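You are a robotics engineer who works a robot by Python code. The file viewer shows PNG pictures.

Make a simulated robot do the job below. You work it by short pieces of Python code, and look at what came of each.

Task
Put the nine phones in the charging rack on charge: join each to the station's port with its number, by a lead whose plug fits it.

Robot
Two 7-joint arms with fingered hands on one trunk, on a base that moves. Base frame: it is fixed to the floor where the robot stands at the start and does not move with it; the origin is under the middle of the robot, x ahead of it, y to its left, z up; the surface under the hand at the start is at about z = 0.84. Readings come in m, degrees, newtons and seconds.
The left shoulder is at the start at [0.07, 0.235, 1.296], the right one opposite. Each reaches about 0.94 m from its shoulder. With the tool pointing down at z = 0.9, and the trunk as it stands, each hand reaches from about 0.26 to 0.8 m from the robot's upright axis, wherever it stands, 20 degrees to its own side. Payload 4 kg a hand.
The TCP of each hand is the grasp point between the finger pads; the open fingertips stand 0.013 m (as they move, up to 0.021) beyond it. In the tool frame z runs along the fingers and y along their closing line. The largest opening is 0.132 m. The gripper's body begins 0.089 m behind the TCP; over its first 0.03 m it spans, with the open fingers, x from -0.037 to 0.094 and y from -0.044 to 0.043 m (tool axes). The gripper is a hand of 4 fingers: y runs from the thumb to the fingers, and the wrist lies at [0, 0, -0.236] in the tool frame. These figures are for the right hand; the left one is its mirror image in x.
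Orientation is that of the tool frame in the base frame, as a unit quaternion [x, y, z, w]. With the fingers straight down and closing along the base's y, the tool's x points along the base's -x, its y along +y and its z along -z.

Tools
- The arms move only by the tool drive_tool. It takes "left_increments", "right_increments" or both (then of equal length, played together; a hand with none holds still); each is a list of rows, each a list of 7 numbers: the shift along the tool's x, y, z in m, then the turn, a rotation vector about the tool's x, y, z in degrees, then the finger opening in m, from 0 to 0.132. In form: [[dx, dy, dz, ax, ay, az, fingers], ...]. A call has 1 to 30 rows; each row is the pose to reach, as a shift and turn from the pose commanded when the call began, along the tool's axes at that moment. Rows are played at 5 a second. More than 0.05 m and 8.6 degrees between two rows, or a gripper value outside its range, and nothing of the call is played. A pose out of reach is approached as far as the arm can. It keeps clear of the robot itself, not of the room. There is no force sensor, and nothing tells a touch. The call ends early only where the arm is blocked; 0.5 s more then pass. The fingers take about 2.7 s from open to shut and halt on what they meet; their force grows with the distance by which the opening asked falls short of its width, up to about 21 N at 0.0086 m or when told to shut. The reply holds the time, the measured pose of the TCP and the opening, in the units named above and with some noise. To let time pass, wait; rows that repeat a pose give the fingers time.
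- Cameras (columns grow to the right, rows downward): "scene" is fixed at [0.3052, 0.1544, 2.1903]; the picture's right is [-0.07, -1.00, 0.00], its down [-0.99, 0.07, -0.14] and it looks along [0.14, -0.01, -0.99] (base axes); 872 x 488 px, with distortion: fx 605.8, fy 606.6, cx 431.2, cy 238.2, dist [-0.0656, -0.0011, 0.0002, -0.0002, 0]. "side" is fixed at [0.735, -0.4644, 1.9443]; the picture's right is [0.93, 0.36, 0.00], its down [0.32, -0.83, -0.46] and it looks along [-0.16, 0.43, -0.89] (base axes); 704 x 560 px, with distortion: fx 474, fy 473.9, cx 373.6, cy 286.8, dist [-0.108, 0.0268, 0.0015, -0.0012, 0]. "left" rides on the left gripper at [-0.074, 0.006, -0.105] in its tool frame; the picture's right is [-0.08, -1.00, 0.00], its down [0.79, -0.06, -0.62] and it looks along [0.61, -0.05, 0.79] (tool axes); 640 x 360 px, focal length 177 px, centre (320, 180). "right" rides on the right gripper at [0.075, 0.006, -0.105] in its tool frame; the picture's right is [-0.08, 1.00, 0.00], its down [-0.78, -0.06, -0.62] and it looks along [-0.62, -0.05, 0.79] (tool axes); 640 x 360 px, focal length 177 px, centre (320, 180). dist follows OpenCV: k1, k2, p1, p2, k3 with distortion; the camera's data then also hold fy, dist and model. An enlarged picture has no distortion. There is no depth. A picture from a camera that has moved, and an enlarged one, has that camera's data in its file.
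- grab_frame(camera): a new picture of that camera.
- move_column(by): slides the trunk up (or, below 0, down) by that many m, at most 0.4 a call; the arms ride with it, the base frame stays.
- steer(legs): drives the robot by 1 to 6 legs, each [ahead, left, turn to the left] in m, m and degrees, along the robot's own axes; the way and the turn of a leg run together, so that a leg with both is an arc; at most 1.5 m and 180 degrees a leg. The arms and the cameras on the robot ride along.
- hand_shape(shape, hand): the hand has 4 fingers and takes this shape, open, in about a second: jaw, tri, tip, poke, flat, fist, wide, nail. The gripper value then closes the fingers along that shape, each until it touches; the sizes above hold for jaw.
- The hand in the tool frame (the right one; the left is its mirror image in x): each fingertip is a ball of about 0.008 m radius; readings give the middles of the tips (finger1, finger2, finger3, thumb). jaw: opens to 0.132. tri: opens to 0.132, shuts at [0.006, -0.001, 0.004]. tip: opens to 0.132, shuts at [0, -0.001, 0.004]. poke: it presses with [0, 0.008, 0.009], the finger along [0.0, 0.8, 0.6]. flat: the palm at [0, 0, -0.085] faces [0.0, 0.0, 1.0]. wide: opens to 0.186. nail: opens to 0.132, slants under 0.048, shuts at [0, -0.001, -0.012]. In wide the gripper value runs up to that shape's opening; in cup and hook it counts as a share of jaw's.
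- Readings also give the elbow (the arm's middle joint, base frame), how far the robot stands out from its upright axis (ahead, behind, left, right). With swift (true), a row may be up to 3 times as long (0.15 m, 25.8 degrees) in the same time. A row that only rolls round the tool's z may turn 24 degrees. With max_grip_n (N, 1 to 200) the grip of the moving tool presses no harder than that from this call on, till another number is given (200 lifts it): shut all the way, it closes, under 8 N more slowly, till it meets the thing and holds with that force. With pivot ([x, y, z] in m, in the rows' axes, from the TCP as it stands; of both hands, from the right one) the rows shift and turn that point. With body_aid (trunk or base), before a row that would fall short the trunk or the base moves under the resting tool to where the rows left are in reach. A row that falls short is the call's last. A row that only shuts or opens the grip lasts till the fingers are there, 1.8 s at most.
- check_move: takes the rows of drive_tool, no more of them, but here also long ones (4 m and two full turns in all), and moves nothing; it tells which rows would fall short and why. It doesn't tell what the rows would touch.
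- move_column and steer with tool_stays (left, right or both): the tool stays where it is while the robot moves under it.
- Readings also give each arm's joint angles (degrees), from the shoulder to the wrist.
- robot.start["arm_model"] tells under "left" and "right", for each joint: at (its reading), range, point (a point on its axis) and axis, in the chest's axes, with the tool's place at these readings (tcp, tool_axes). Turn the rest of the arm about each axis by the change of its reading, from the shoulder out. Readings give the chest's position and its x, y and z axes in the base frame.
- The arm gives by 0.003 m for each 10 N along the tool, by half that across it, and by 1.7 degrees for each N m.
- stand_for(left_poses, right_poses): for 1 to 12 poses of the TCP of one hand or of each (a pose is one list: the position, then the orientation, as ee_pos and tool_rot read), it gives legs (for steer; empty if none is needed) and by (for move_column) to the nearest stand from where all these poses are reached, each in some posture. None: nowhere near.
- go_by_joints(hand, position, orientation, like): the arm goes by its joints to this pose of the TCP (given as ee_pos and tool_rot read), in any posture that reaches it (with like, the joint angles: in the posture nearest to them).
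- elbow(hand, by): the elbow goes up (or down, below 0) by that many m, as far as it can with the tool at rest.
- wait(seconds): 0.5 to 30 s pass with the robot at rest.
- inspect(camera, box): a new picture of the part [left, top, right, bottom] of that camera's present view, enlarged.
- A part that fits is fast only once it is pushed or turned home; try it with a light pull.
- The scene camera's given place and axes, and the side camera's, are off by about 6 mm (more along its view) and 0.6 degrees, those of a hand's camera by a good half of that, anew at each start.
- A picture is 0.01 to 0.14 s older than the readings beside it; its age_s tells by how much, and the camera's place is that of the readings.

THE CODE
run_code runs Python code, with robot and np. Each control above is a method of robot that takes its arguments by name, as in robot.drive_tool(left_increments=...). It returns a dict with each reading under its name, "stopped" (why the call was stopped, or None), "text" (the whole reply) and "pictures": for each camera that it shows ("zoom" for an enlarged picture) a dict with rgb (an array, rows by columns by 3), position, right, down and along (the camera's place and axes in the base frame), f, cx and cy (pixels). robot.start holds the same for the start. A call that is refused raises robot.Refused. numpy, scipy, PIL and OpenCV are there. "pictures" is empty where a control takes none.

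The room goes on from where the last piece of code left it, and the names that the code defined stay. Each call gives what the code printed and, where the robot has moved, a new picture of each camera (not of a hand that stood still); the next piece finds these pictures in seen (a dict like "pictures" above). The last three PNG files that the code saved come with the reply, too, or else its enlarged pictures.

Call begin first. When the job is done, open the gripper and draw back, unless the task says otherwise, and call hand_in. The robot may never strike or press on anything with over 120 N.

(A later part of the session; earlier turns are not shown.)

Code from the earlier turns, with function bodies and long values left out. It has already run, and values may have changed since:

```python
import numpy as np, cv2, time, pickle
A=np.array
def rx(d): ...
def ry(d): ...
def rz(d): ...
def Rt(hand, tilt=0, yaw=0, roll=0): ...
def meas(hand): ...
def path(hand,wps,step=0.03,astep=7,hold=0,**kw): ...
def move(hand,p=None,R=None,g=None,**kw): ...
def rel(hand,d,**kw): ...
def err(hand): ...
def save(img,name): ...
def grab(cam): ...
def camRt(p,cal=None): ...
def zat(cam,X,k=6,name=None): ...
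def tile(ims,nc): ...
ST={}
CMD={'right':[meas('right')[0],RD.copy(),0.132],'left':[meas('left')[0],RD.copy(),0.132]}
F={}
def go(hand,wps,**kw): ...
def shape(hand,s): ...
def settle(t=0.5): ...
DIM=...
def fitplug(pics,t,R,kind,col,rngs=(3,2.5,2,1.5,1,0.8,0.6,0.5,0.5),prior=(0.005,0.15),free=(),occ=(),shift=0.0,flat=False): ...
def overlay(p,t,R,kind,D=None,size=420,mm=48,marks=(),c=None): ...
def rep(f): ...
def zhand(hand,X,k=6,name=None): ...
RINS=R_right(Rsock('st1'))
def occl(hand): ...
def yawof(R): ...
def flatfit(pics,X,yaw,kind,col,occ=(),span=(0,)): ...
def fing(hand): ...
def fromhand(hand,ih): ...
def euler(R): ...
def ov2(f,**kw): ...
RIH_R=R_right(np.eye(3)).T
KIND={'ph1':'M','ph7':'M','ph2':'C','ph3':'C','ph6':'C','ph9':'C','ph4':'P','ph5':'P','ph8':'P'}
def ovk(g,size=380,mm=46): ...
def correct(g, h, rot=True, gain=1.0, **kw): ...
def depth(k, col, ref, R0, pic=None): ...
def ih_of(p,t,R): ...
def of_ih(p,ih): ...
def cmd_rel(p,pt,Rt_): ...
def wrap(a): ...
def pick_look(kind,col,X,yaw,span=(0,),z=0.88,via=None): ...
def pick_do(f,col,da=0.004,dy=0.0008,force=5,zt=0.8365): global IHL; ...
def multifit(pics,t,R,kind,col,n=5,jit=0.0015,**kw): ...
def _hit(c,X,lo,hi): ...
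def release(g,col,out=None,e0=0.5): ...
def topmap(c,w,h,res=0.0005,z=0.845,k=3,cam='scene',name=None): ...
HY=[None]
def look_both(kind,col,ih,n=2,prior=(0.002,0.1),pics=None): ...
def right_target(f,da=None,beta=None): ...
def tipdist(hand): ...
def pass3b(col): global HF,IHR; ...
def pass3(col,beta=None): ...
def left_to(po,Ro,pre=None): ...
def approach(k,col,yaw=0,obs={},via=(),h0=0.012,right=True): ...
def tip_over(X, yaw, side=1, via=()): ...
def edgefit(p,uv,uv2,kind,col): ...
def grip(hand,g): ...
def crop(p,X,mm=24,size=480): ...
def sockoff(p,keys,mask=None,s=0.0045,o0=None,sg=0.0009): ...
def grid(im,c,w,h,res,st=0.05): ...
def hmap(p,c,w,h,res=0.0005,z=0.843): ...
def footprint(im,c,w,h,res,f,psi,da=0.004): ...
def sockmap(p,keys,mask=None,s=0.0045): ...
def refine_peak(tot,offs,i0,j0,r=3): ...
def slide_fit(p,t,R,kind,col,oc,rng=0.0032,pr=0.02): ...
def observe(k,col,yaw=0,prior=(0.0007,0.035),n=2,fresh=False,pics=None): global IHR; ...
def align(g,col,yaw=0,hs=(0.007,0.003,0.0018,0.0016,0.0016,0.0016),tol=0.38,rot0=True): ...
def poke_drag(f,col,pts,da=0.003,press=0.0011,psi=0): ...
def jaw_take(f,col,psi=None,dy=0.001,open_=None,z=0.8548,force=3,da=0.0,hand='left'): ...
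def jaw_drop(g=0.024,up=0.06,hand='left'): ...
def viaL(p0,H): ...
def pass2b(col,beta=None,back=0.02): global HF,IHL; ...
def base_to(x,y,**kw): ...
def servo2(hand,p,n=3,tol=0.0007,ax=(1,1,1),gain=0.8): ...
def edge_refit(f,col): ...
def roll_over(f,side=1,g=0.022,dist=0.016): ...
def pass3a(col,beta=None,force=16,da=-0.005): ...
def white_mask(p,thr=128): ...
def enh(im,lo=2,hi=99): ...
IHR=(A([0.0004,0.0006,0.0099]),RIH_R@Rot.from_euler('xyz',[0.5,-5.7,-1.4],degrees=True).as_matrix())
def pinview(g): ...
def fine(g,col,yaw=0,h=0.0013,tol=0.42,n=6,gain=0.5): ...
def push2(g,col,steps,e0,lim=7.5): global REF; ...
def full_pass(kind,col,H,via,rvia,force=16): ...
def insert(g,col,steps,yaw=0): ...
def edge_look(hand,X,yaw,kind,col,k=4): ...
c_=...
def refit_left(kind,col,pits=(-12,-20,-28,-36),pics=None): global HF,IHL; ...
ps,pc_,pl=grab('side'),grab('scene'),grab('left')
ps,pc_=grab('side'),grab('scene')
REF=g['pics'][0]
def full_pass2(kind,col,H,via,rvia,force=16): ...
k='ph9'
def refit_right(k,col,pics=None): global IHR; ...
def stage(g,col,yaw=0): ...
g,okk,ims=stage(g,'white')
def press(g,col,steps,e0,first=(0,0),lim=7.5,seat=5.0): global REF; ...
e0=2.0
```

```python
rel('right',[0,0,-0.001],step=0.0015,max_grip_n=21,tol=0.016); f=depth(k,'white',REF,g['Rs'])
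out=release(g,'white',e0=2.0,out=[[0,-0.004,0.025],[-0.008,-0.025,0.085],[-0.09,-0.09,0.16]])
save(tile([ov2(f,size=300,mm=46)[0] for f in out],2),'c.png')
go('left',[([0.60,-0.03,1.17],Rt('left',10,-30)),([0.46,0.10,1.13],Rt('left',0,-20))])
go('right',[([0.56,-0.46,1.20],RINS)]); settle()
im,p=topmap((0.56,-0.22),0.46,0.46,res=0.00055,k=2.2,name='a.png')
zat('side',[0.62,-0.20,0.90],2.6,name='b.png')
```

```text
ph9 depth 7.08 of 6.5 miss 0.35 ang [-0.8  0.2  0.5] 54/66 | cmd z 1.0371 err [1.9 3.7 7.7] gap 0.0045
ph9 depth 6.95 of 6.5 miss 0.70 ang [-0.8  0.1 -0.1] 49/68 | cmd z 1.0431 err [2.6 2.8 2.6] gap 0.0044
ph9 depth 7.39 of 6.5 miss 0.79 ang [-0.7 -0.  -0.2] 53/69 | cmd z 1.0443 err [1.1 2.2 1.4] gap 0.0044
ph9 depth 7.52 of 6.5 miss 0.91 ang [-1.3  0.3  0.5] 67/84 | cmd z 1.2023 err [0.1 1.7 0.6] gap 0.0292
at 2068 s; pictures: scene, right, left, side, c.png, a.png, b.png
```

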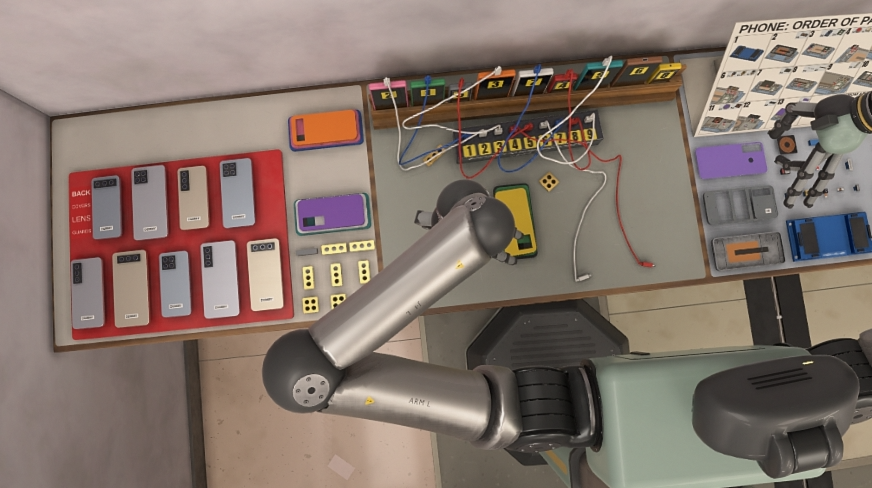

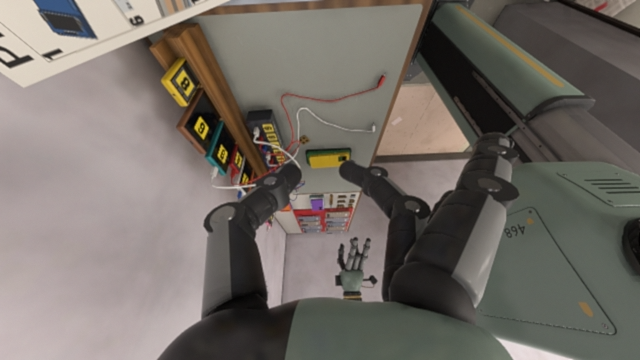

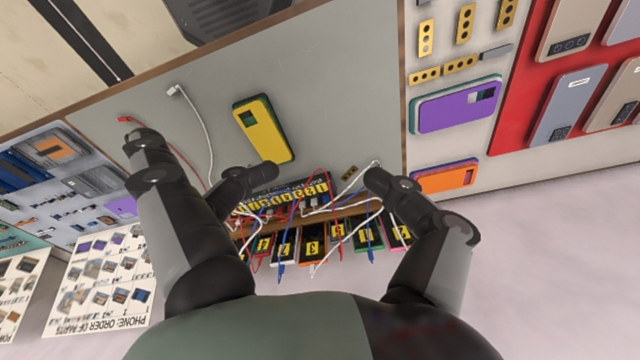

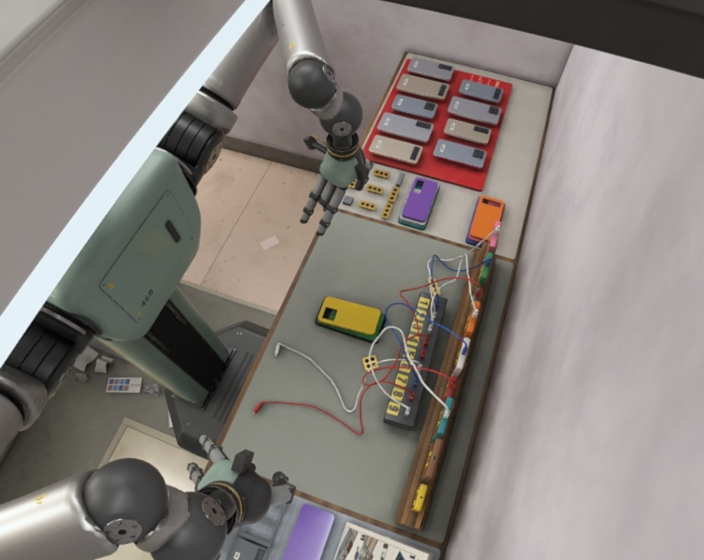

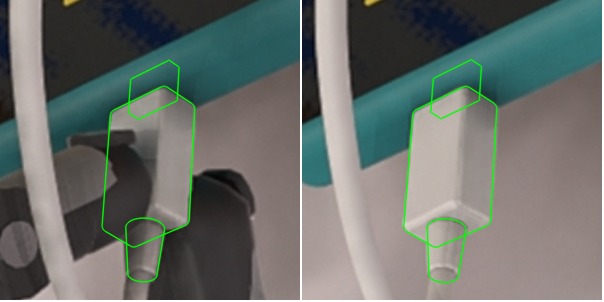

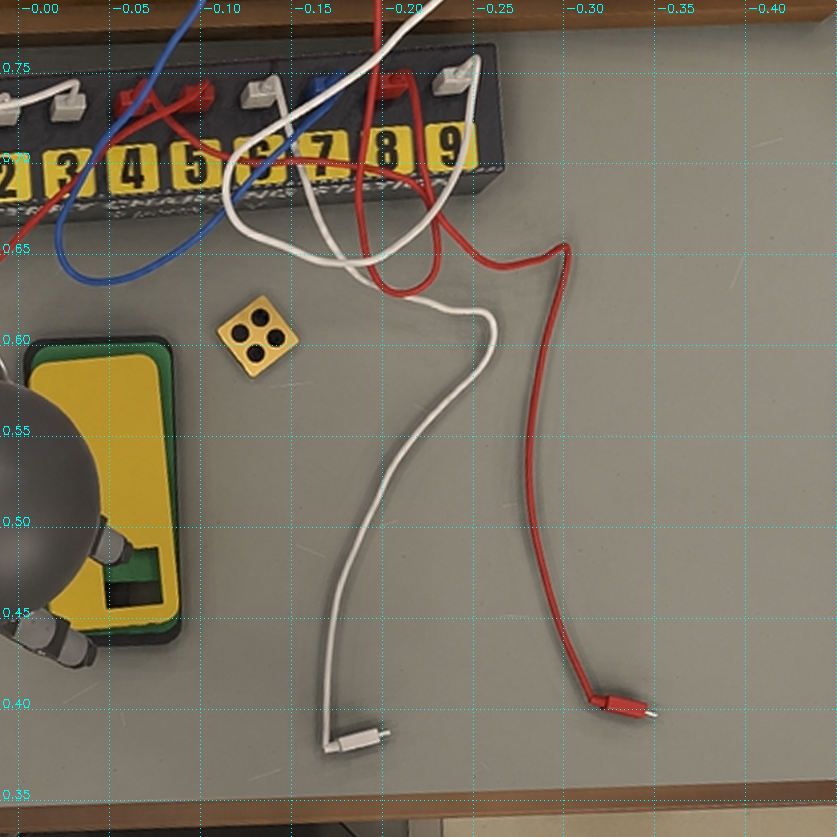

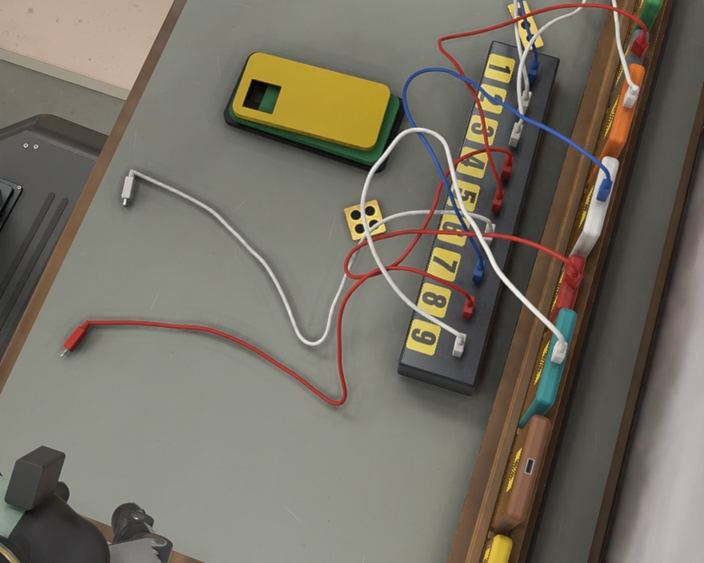

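```python
go('right',[([0.50,-0.42,1.16],RINS)])
base_to(0.07,-0.06); print(ST['r']['chest axes'][2])
X=A([0.383,-0.187,0.847]); Rg=Rt('right',0,104)
go('right',[([0.44,-0.24,1.06],Rg),([X[0],X[1],0.96],Rg),([X[0],X[1],0.89],Rg)],step=0.02); settle()
f=edge_look('right',X,-75,'C','white')
save(tile([overlay(f['pics'][0],f['t'],f['R'],'C',size=450),crop(f['pics'][0],f['t'],80,450)],2),'a.png')
```

```text
base [ 0.0664 -0.0622 -0.4   ] 0
[0.0023, 0.0004, 1.0]
[ 0.3822 -0.1888  0.8534] [ 0.3815 -0.1853  0.847 ] good 84/89 rms 0.11 sd [0.17 0.84 1.85 0.67 0.25 2.27] -75.3743584978654
at 2076 s; pictures: scene, right, left, side, a.png
```

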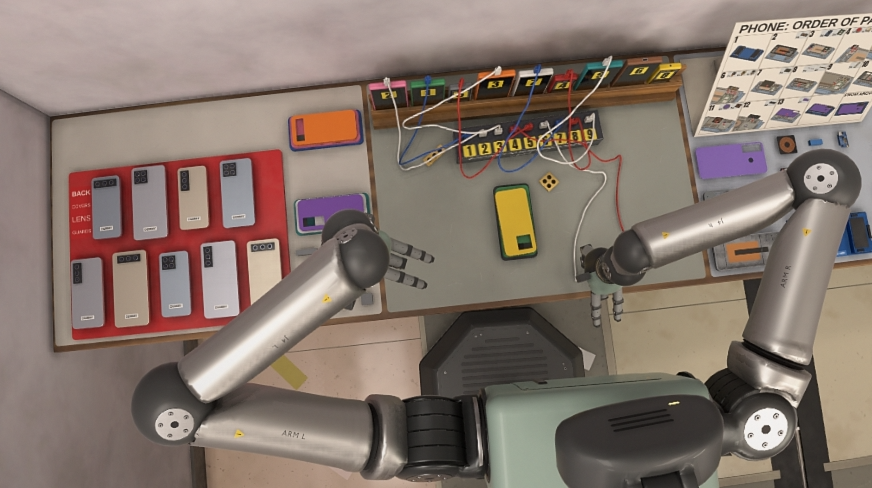

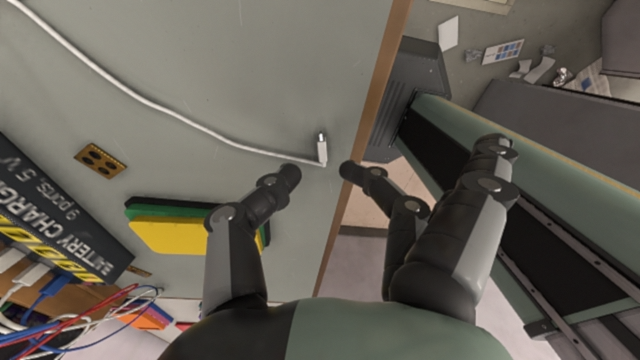

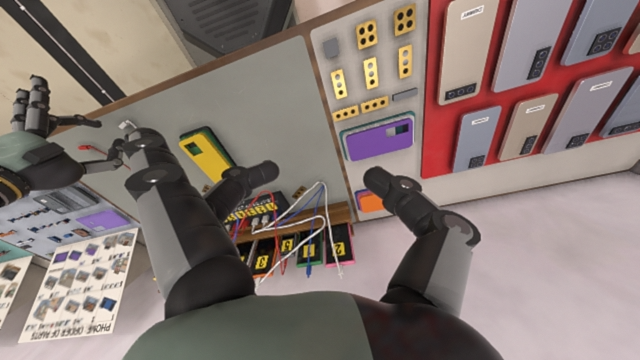

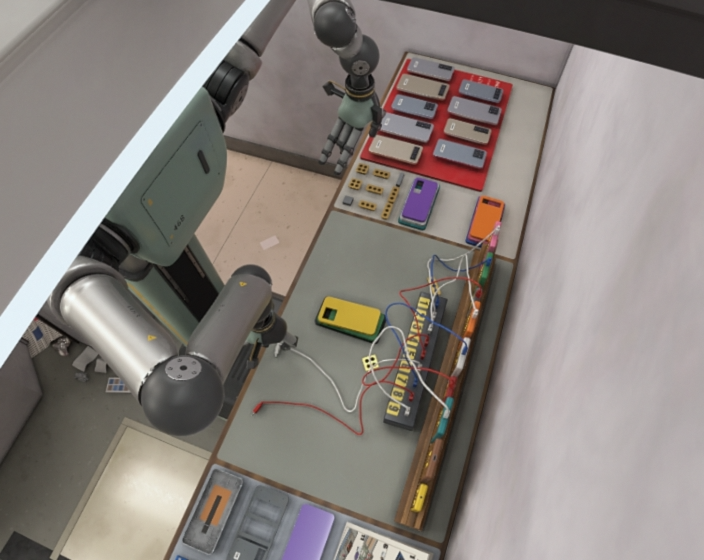

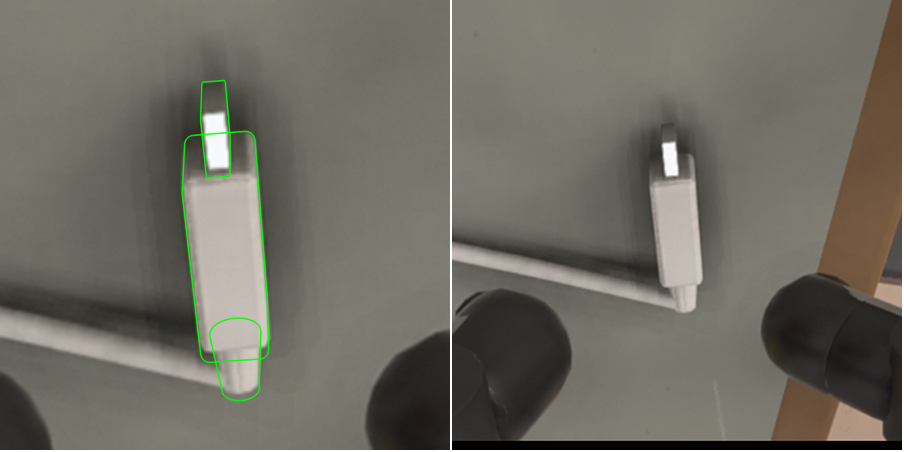

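```python
rel('right',[0,0,0.02]); shape('right','poke'); settle(); print(ST['r']['right_fingertips'])
y=Rg[:,1]; top_=0.853
c=f['t0']-y*0.0018; c[2]=top_+0.0114
pc,_=cmd_rel(f['pics'][0],c,Rg); print(c,pc)
go('right',[(np.r_[pc[:2],c[2]+0.02],Rg),(np.r_[pc[:2],c[2]+0.006],Rg)],step=0.012,hold=2); print(servo2('right',c+[0,0,0.004]))
eb=err('right')[0][2]; print('base err',eb)
P=CMD['right'][0].copy(); P[2]=c[2]-0.0022-eb/1000
path('right',[(P,Rg)],step=0.002); print(fing('right'),err('right')[0])
ims=[crop(zhand('right',f['t0'],6),f['t0'],50,240)]
for s,dz in[(0.004,0),(0.008,0.0005),(0.012,0.0),(0.0135,-0.0015),(0.016,-0.003),(0.019,-0.005),(0.024,-0.005),(0.032,-0.003),(0.036,0.02)]:
    path('right',[(P+y*s+[0,0,dz],Rg)],step=0.002 if s<0.03 else 0.004); print(meas('right')[0],err('right')[0]); ims.append(crop(zhand('right',f['t0'],6),f['t0'],50,240))
save(tile(ims,5),'a.png')
```

```text
[[0.0225, 0.0111, -0.0335], [0.0, 0.0109, -0.0336], [-0.0232, 0.0106, -0.0332], [-0.0002, 0.001, 0.0036]]
[ 0.3832 -0.1849  0.8644] [ 0.3818 -0.183   0.8634]
[ 0.2205  0.5207 -1.    ]
base err 1.1
pos [0.3853, -0.1839, 0.8635] f2 [0.0, 0.0109, -0.0336] th [0.0002, 0.0034, 0.0017] gap 0.0002 [2.9 1.1 2.4]
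[ 0.3796 -0.1842  0.8661] [1.1 1.7 5. ]
[ 0.3758 -0.1852  0.8658] [1.2 1.7 4.2]
[ 0.3722 -0.1863  0.8656] [1.5 1.6 4.5]
[ 0.3709 -0.1877  0.8643] [1.6 0.5 4.7]
[ 0.3664 -0.1877  0.8613] [-0.4  1.1  3.2]
[ 0.3644 -0.1891  0.8593] [0.5 0.5 3.2]
[ 0.3601 -0.192   0.8578] [ 1.  -1.2  1.7]
[ 0.3539 -0.192   0.8592] [2.6 0.7 1.1]
[ 0.3483 -0.1942  0.8819] [ 0.9 -0.5  0.8]
at 2094 s; pictures: scene, right, side, a.png
```

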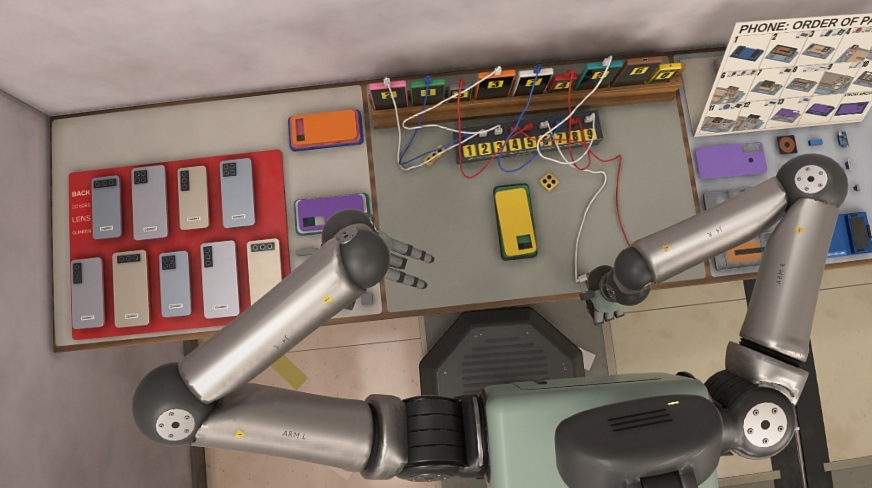

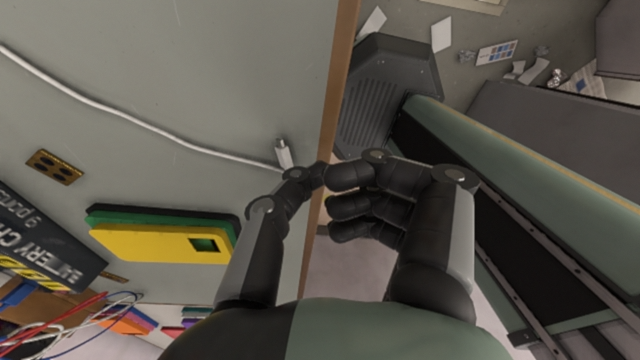

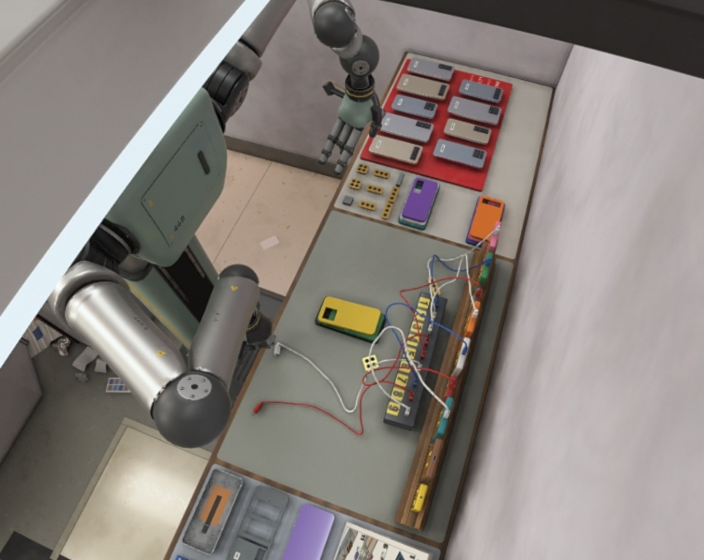

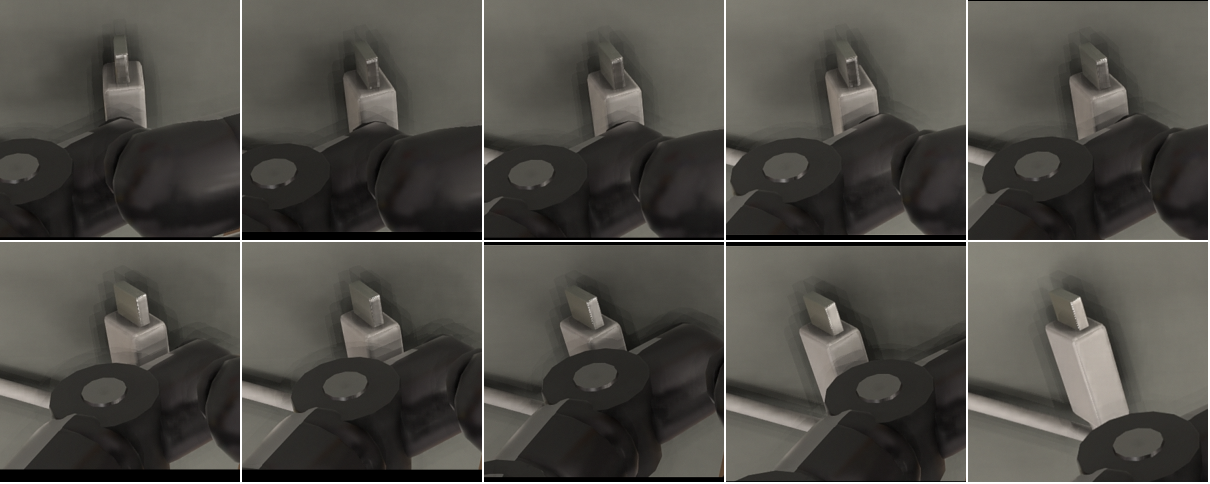

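```python
go('right',[([0.335,-0.195,0.895],Rg)],step=0.01); settle()
X=A([0.3825,-0.186,0.847]); pl=zhand('right',X,4); ps=zat('scene',X,6); best=None
for r in(70,80,90,100,110):
    ff=multifit([pl],X,rz(-75)@rx(r),'C','white',n=3,prior=(0.003,0.12))
    if best is None or ff['good']/ff['n']>best['good']/best['n']: best=ff
f=best; c_=camRt(pl)[1]; f['t0']=c_+(f['t']-c_)*(0.847-c_[2])/(f['t'][2]-c_[2]); f['pics']=[pl]
print(f['t'],f['t0'],rep(f),yawof(f['R']),f['R'][:,2])
save(tile([overlay(pl,f['t'],f['R'],'C',size=400),crop(ps,X,60,400)],2),'a.png')
```

```text
right right hand would fall short: row 1 (row 1: joint 4, 5 at its end (1 is at the shoulder); short by 0.008 m and 0.0 degrees; the last pose is in reach with the trunk moved by 0.05 m; with body_aid the robot looks for a place from which the rows are in reach)
Traceback (most recent call last):
  File "code277", line 1, in <module>
    go('right',[([0.335,-0.195,0.895],Rg)],step=0.01); settle()
    ~~^^^^^^^^^^^^^^^^^^^^^^^^^^^^^^^^^^^^^^^^^^^^^^^
RuntimeError: out of reach
at 2094 s; pictures: scene, side
```

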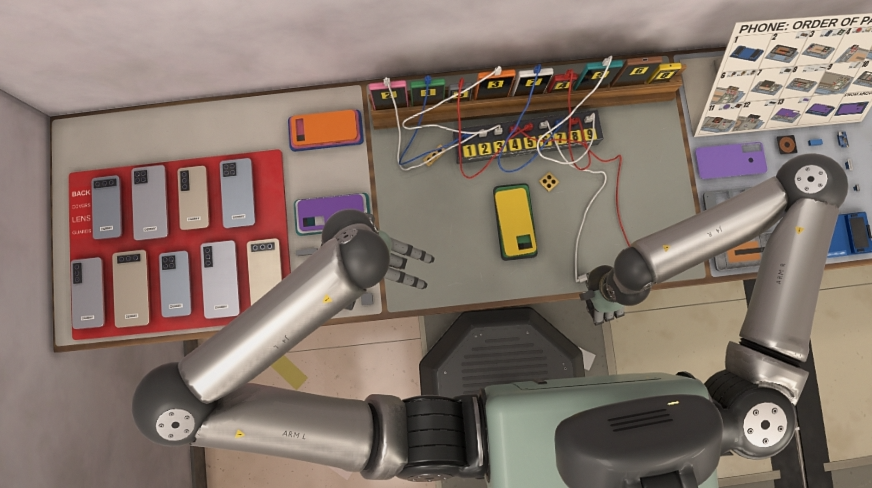

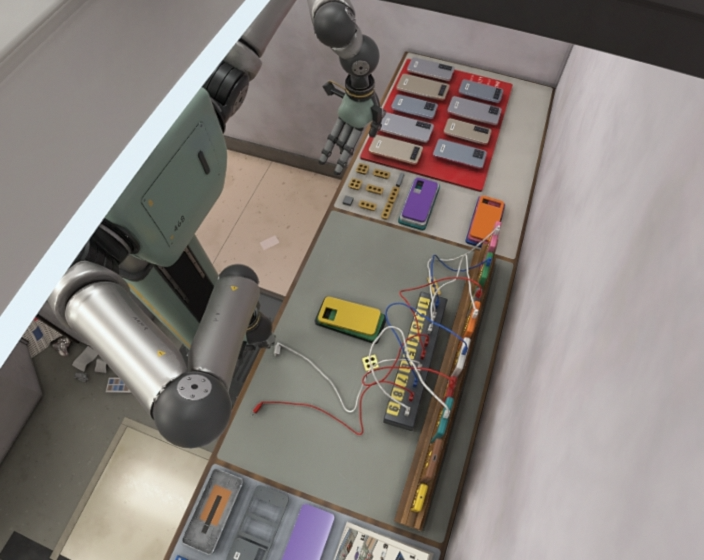

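```python
go('right',[([0.380,-0.183,0.90],Rg)],step=0.01); settle()
X=A([0.3825,-0.186,0.847]); pl=zhand('right',X,4); best=None
for r in(75,90,105):
    ff=multifit([pl],X,rz(-75)@rx(r),'C','white',n=3,prior=(0.003,0.12))
    if best is None or ff['good']/ff['n']>best['good']/best['n']: best=ff
f=best; c_=camRt(pl)[1]; f['t0']=c_+(f['t']-c_)*(0.847-c_[2])/(f['t'][2]-c_[2]); f['pics']=[pl]
print(f['t'],f['t0'],rep(f),yawof(f['R']),f['R'][:,2])
save(tile([overlay(pl,f['t'],f['R'],'C',size=400),crop(zat('side',X,6),X,60,400)],2),'a.png')
```

```text
[ 0.3815 -0.1845  0.849 ] [ 0.3813 -0.1836  0.847 ] good 85/95 rms 0.08 sd [0.09 0.4  0.87 1.11 0.7  0.77] -72.4303984262546 [-0.6652 -0.2188 -0.7139]
at 2095 s; pictures: scene, right, side, a.png
```

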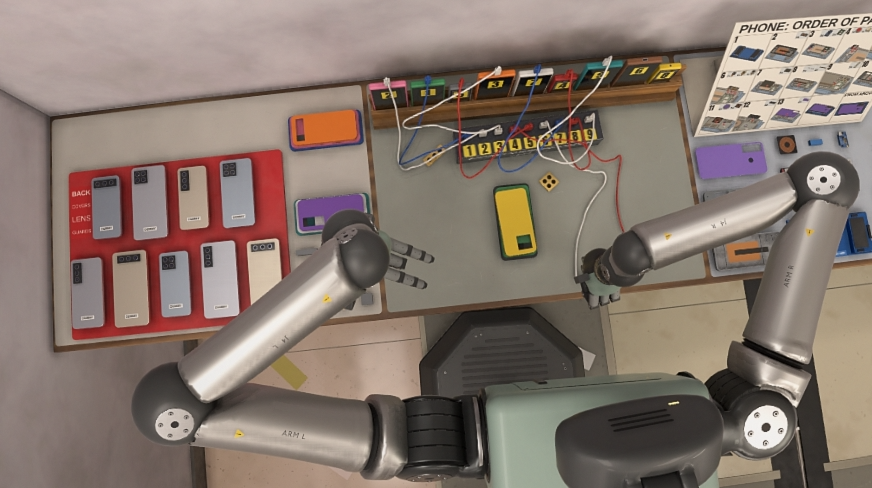

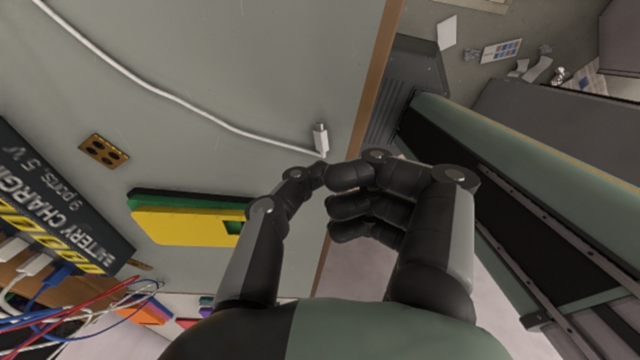

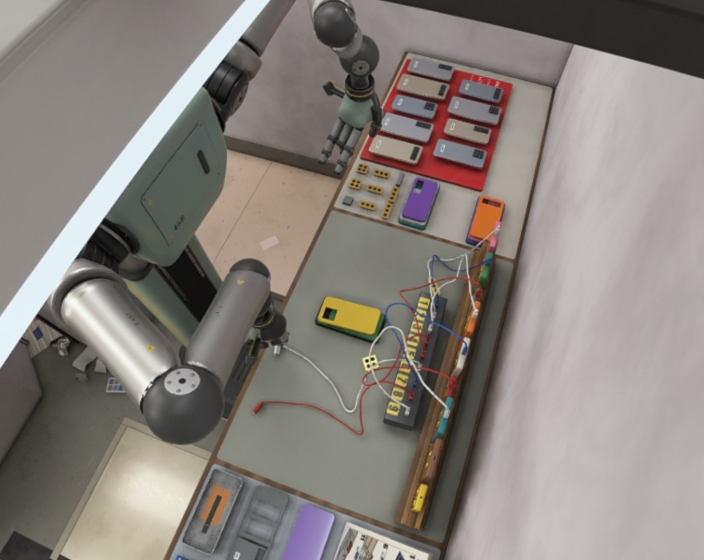

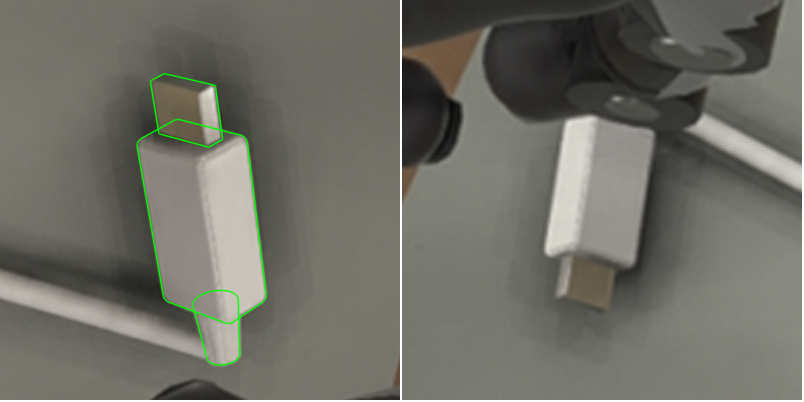

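```python
y=Rg[:,1]; c=f['t0']+y*0.0005; c[2]=0.8661
pc,_=cmd_rel(pl,c,Rg)
go('right',[(np.r_[pc[:2],c[2]+0.015],Rg),(np.r_[pc[:2],c[2]+0.006],Rg)],step=0.01,hold=2); print(servo2('right',c+[0,0,0.004]))
eb=err('right')[0][2]; P=CMD['right'][0].copy(); P[2]=c[2]-eb/1000; ims=[]
for s,dz in[(0.0005,-0.001),(0.0025,-0.004),(0.0045,-0.007),(0.005,-0.008)]:
    path('right',[(P+y*s+[0,0,dz],Rg)],step=0.002); print(meas('right')[0],err('right')[0]); ims.append(crop(zhand('right',f['t0'],6),f['t0'],50,240))
path('right',[(P+y*0.005+[0,0,0.035],Rg)],step=0.008); settle(1.0); ims.append(crop(zhand('right',f['t0'],5),f['t0'],50,240))
save(tile(ims,5),'a.png')
```

```text
[-0.4053  0.1221 -0.3   ]
[ 0.3799 -0.1835  0.8656] [0.8 1.5 1.2]
[ 0.3791 -0.185   0.8632] [1.9 0.5 1.8]
[ 0.3788 -0.185   0.8615] [3.6 0.9 3.1]
[ 0.3785 -0.185   0.861 ] [3.8 1.1 3.6]
at 2105 s; pictures: scene, right, side, a.png
```

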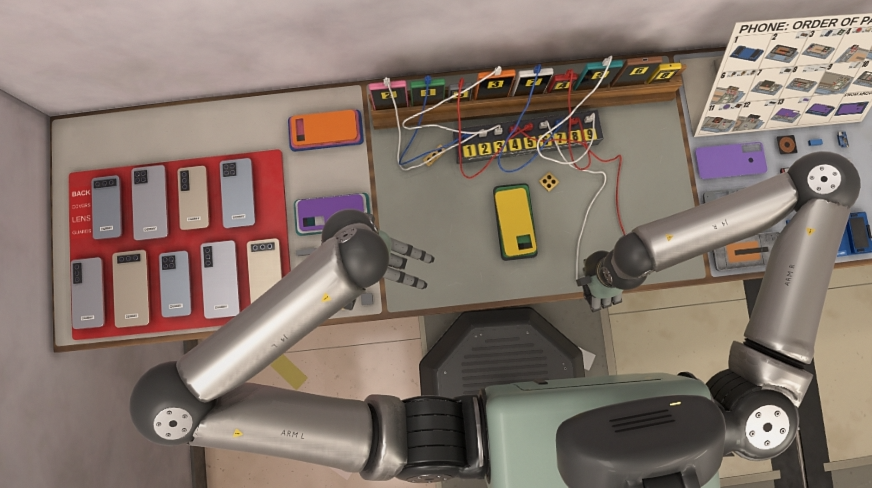

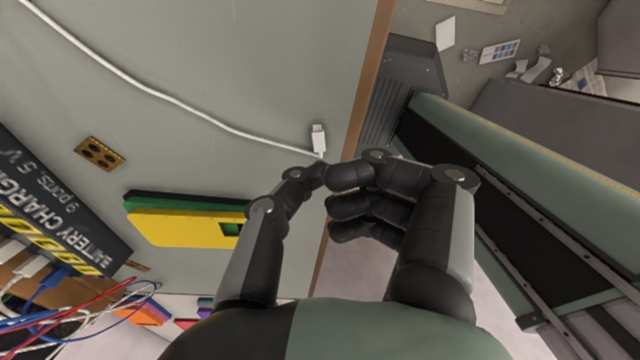

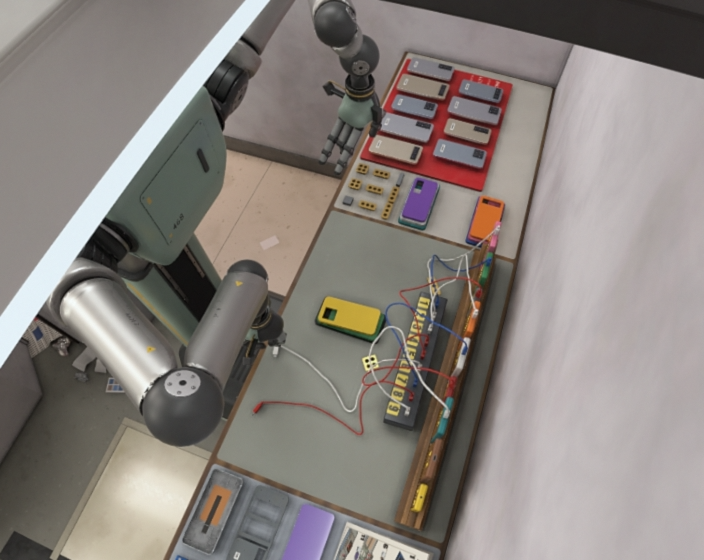

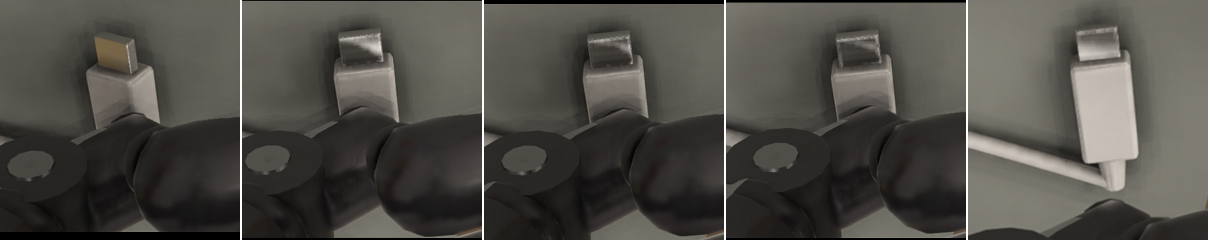

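```python
go('right',[([0.380,-0.184,0.93],Rt('right',0,104))],step=0.02); shape('right','jaw'); grip('right',0.022)
pl=zhand('right',[0.378,-0.185,0.845],4); f=flatfit([pl],[0.378,-0.185],-73,'C','white',occ=occl('right'),span=(-6,0,6)); f['pics']=[pl]; print(f['t'],yawof(f['R']),rep(f))
ims=[overlay(pl,f['t'],f['R'],'C',size=400,mm=70)]
f2=jaw_take(f,'white',hand='right',dy=0.0005,open_=0.021,da=0.0,z=0.8543)
ims.append(crop(zhand('right',f2['t'],4),f2['t'],70,400)); save(tile(ims,2),'a.png')
```

```text
[ 0.378  -0.1858  0.8451] -74.5006035170963 good 79/98 rms 0.08 sd [0.05 0.14 0.28 0.17 0.17 0.21]
[ 0.3772 -0.1854  0.8451] -74.49715824529387 good 78/94 rms 0.08 sd [0.05 0.17 0.26 0.17 0.17 0.19]
pos [0.3766, -0.1845, 0.8557] f2 [0.0005, 0.0181, 0.0043] th [0.0001, -0.0192, 0.0037] gap 0.021 [0.8 1.  1.4]
[[0.0228, 0.0022, 0.0053], [-0.0003, 0.0088, 0.0049], [-0.0224, 0.0013, 0.004], [0.0002, -0.0188, 0.0037]]
at 2115 s; pictures: scene, right, side, a.png
```

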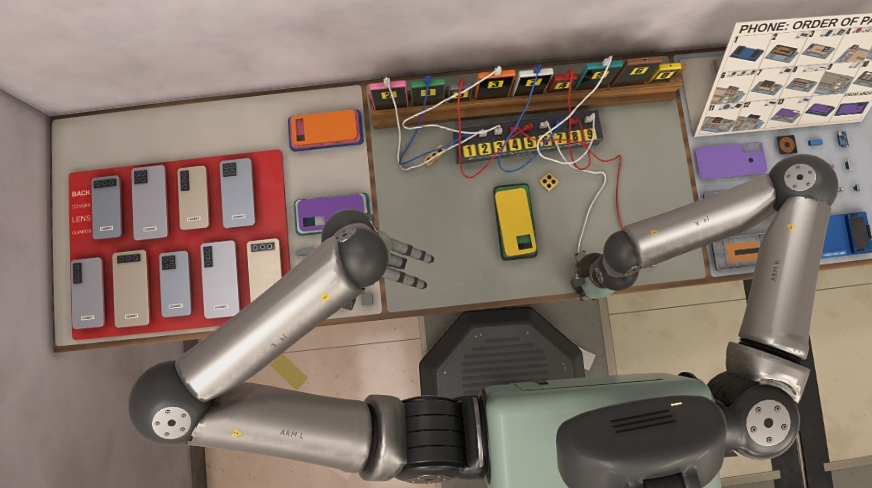

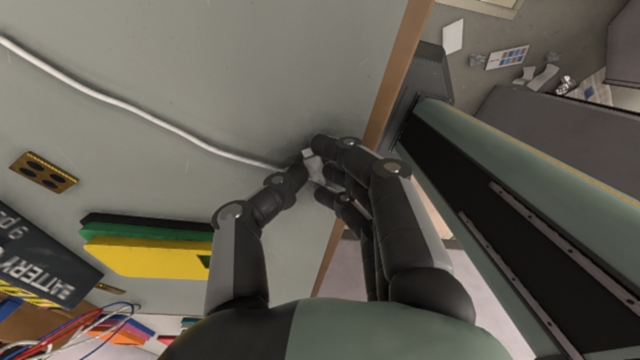

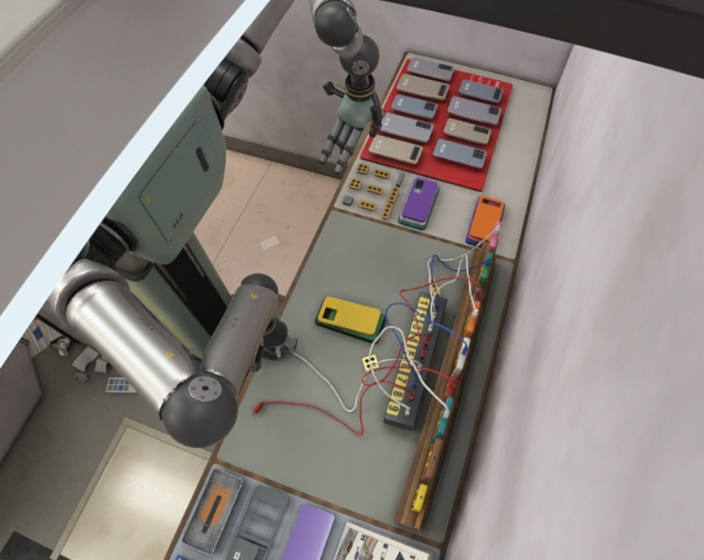

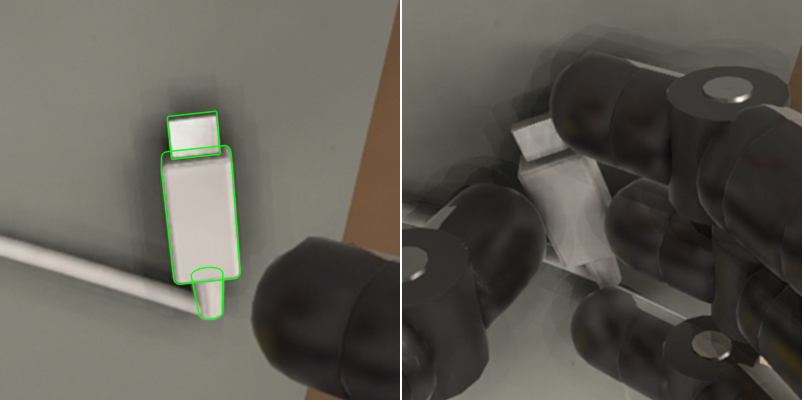

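```python
rel('right',[0,0,0.0008]); move('right',g=0.0,hold=3,max_grip_n=6); print(ST['r']['right_fingertips'],fing('right'))
save(crop(zhand('right',f2['t'],4),f2['t'],70,400),'a.png')
```

```text
[[0.0236, -0.0001, 0.0041], [-0.0003, 0.0088, 0.0049], [-0.022, -0.0017, 0.004], [-0.001, -0.0145, 0.0025]] pos [0.3762, -0.1864, 0.8553] f2 [-0.0003, 0.0088, 0.0049] th [-0.001, -0.0145, 0.0025] gap 0.0029
at 2117 s; pictures: scene, side, a.png
```

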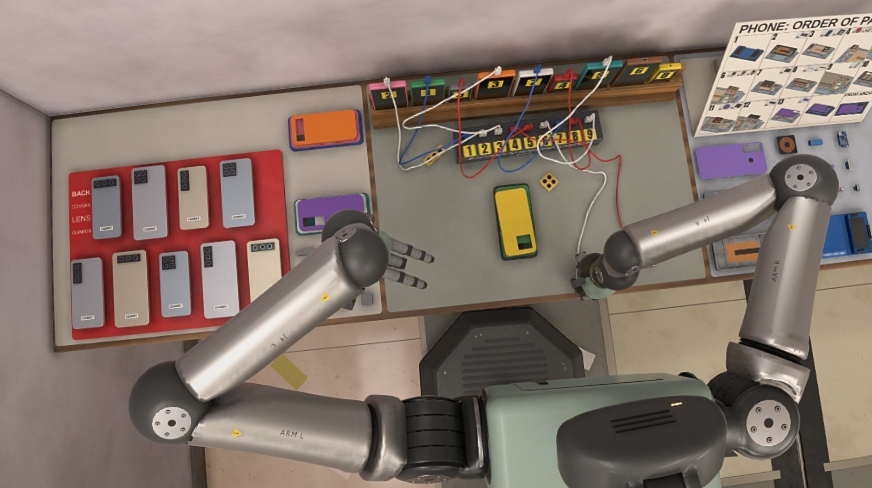

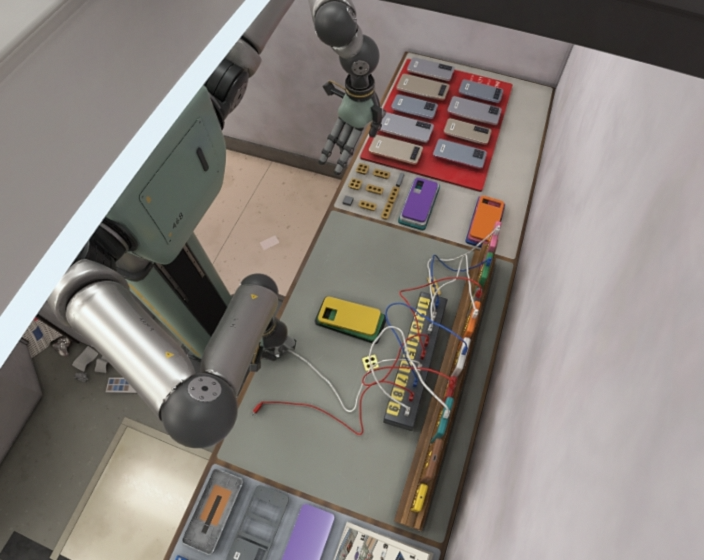

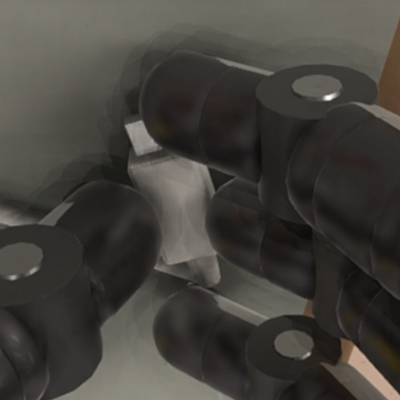

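```python
p0=CMD['right'][0].copy(); psi0=wrap(yawof(f2['R'])-180); wps=[]
for s in np.linspace(0,1,9)[1:]:
    wps.append((np.r_[p0[:2]+(A([0.385,-0.125])-p0[:2])*s,0.8548],Rt('right',0,psi0+(-18-psi0)*s)))
go('right',wps,step=0.006,astep=6); print(fing('right'))
X=meas('right')[0].copy(); X[2]=0.845
ims=[crop(zhand('right',X,4),X,70,400)]
jaw_drop(0.024,0.04,hand='right'); ims.append(crop(zhand('right',X,3),X,110,400)); save(tile(ims,2),'a.png')
```

```text
pos [0.3873, -0.1248, 0.8583] f2 [-0.0002, 0.0046, 0.0049] th [-0.0001, -0.0117, 0.0012] gap 0.0001
at 2126 s; pictures: scene, right, side, a.png
```

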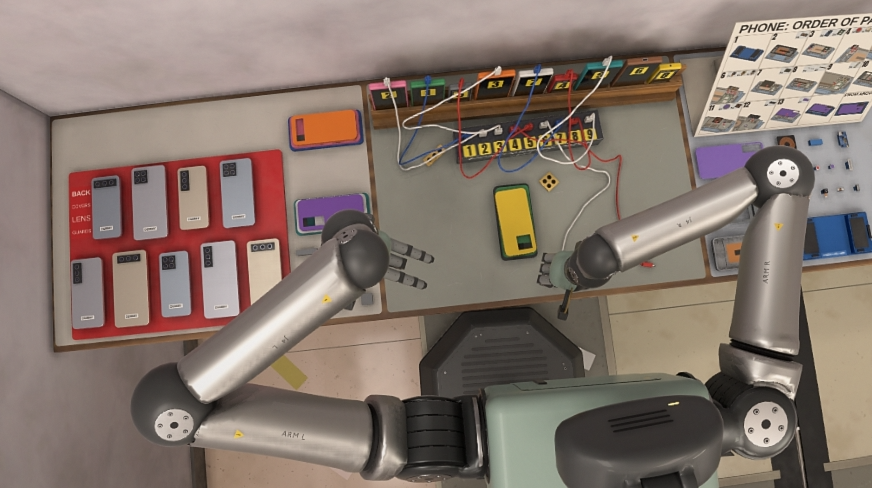

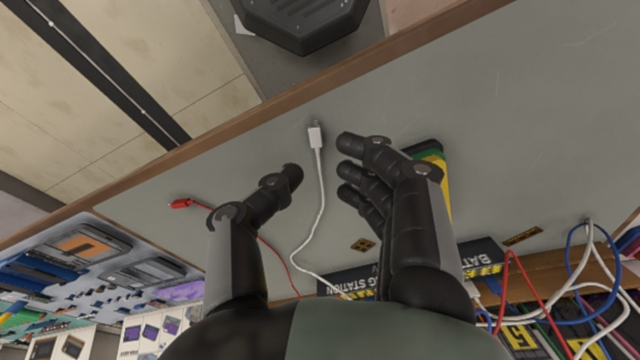

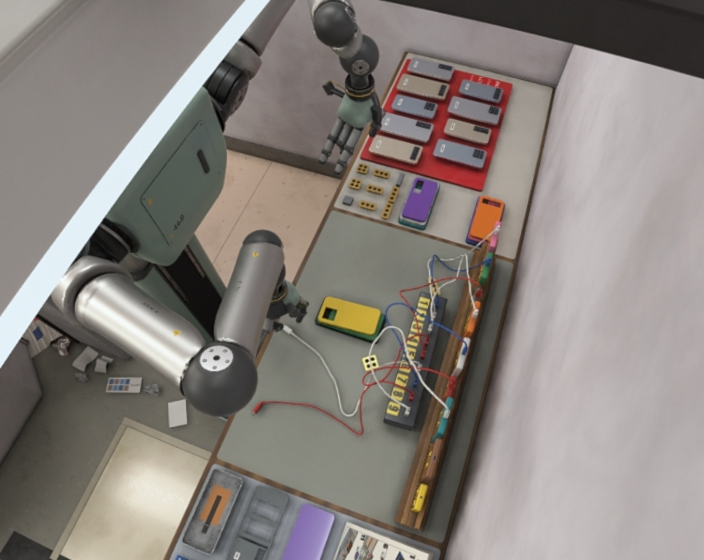

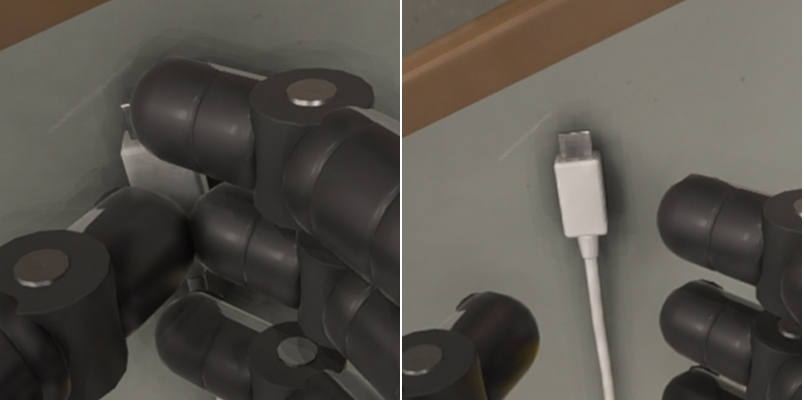

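```python
go('right',[([0.42,-0.17,1.02],Rt('right',0,10)),([0.50,-0.33,1.17],RINS)]); shape('right','tip'); grip('right',0.024)
base_to(0.068,-0.12); print(ST['r']['chest axes'][2])
grip('left',0.022); HY[0]=None
f=pick_look('C','white',[0.386,-0.126],163,span=(-6,0,6),via=[([0.42,0.0,1.05],Rt('left',0,-15))])
c=(0.40,-0.14); im=hmap(grab('left'),c,0.26,0.16,0.0004); footprint(im,c,0.26,0.16,0.0004,f,wrap(yawof(f['R'])-180))
save(tile([overlay(f['pics'][0],f['t'],f['R'],'C',size=400),im],2),'a.png')
```

```text
base [ 0.0681 -0.1177 -0.1   ] 0
[0.0024, -0.0005, 1.0]
plug [ 0.3836 -0.1275  0.8457] 163.5 good 77/95 rms 0.07 sd [0.16 0.05 0.26 0.17 0.17 0.17]
at 2144 s; pictures: scene, right, left, side, a.png
```

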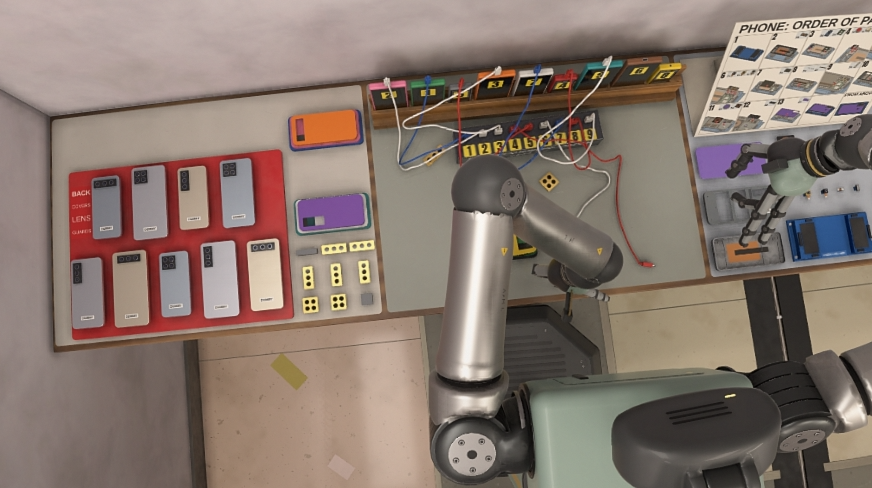

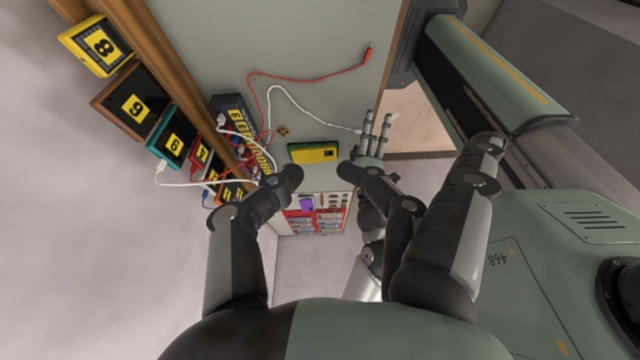

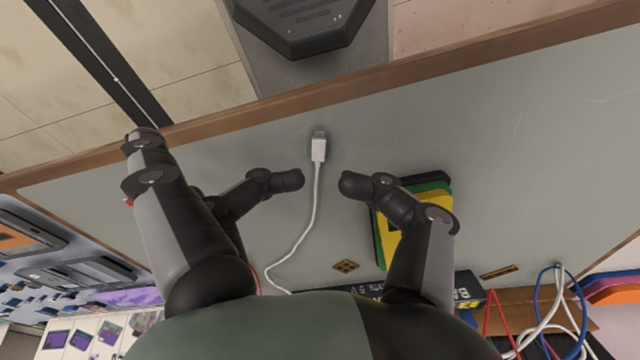

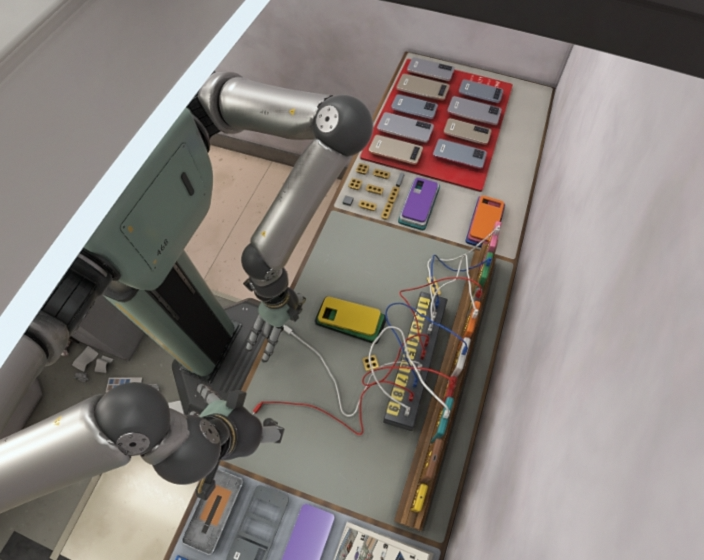

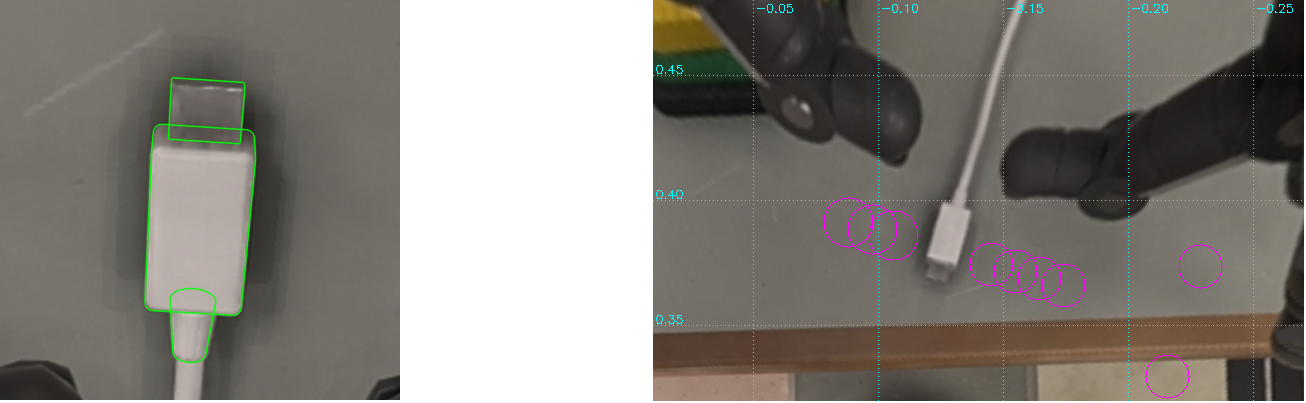

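```python
HY[0]=-7
ims=pick_do(f,'white',zt=0.836); HY[0]=None; save(tile(ims,2),'a.png')
```

```text
fine [ 0.915  -0.2349] good 93/94 rms 0.06 sd [0.15 0.03 0.23 0.17 0.16 0.17] zerr -0.3
pos [0.3784, -0.1251, 0.8365] f2 [0.0, 0.0184, -0.0108] th [0.0005, -0.0205, -0.0141] gap 0.0236
pos [0.379, -0.1272, 0.8517] f2 [0.0, 0.0097, -0.0105] th [-0.0003, -0.0143, -0.0129] gap 0.0076
in hand [ 4.575  -1.5252 -7.7592] [ 1.8 -0.  -6.3] good 60/60 rms 0.06 sd [0.53 0.05 0.67 1.14 0.88 0.28]
at 2149 s; pictures: scene, left, side, a.png
```

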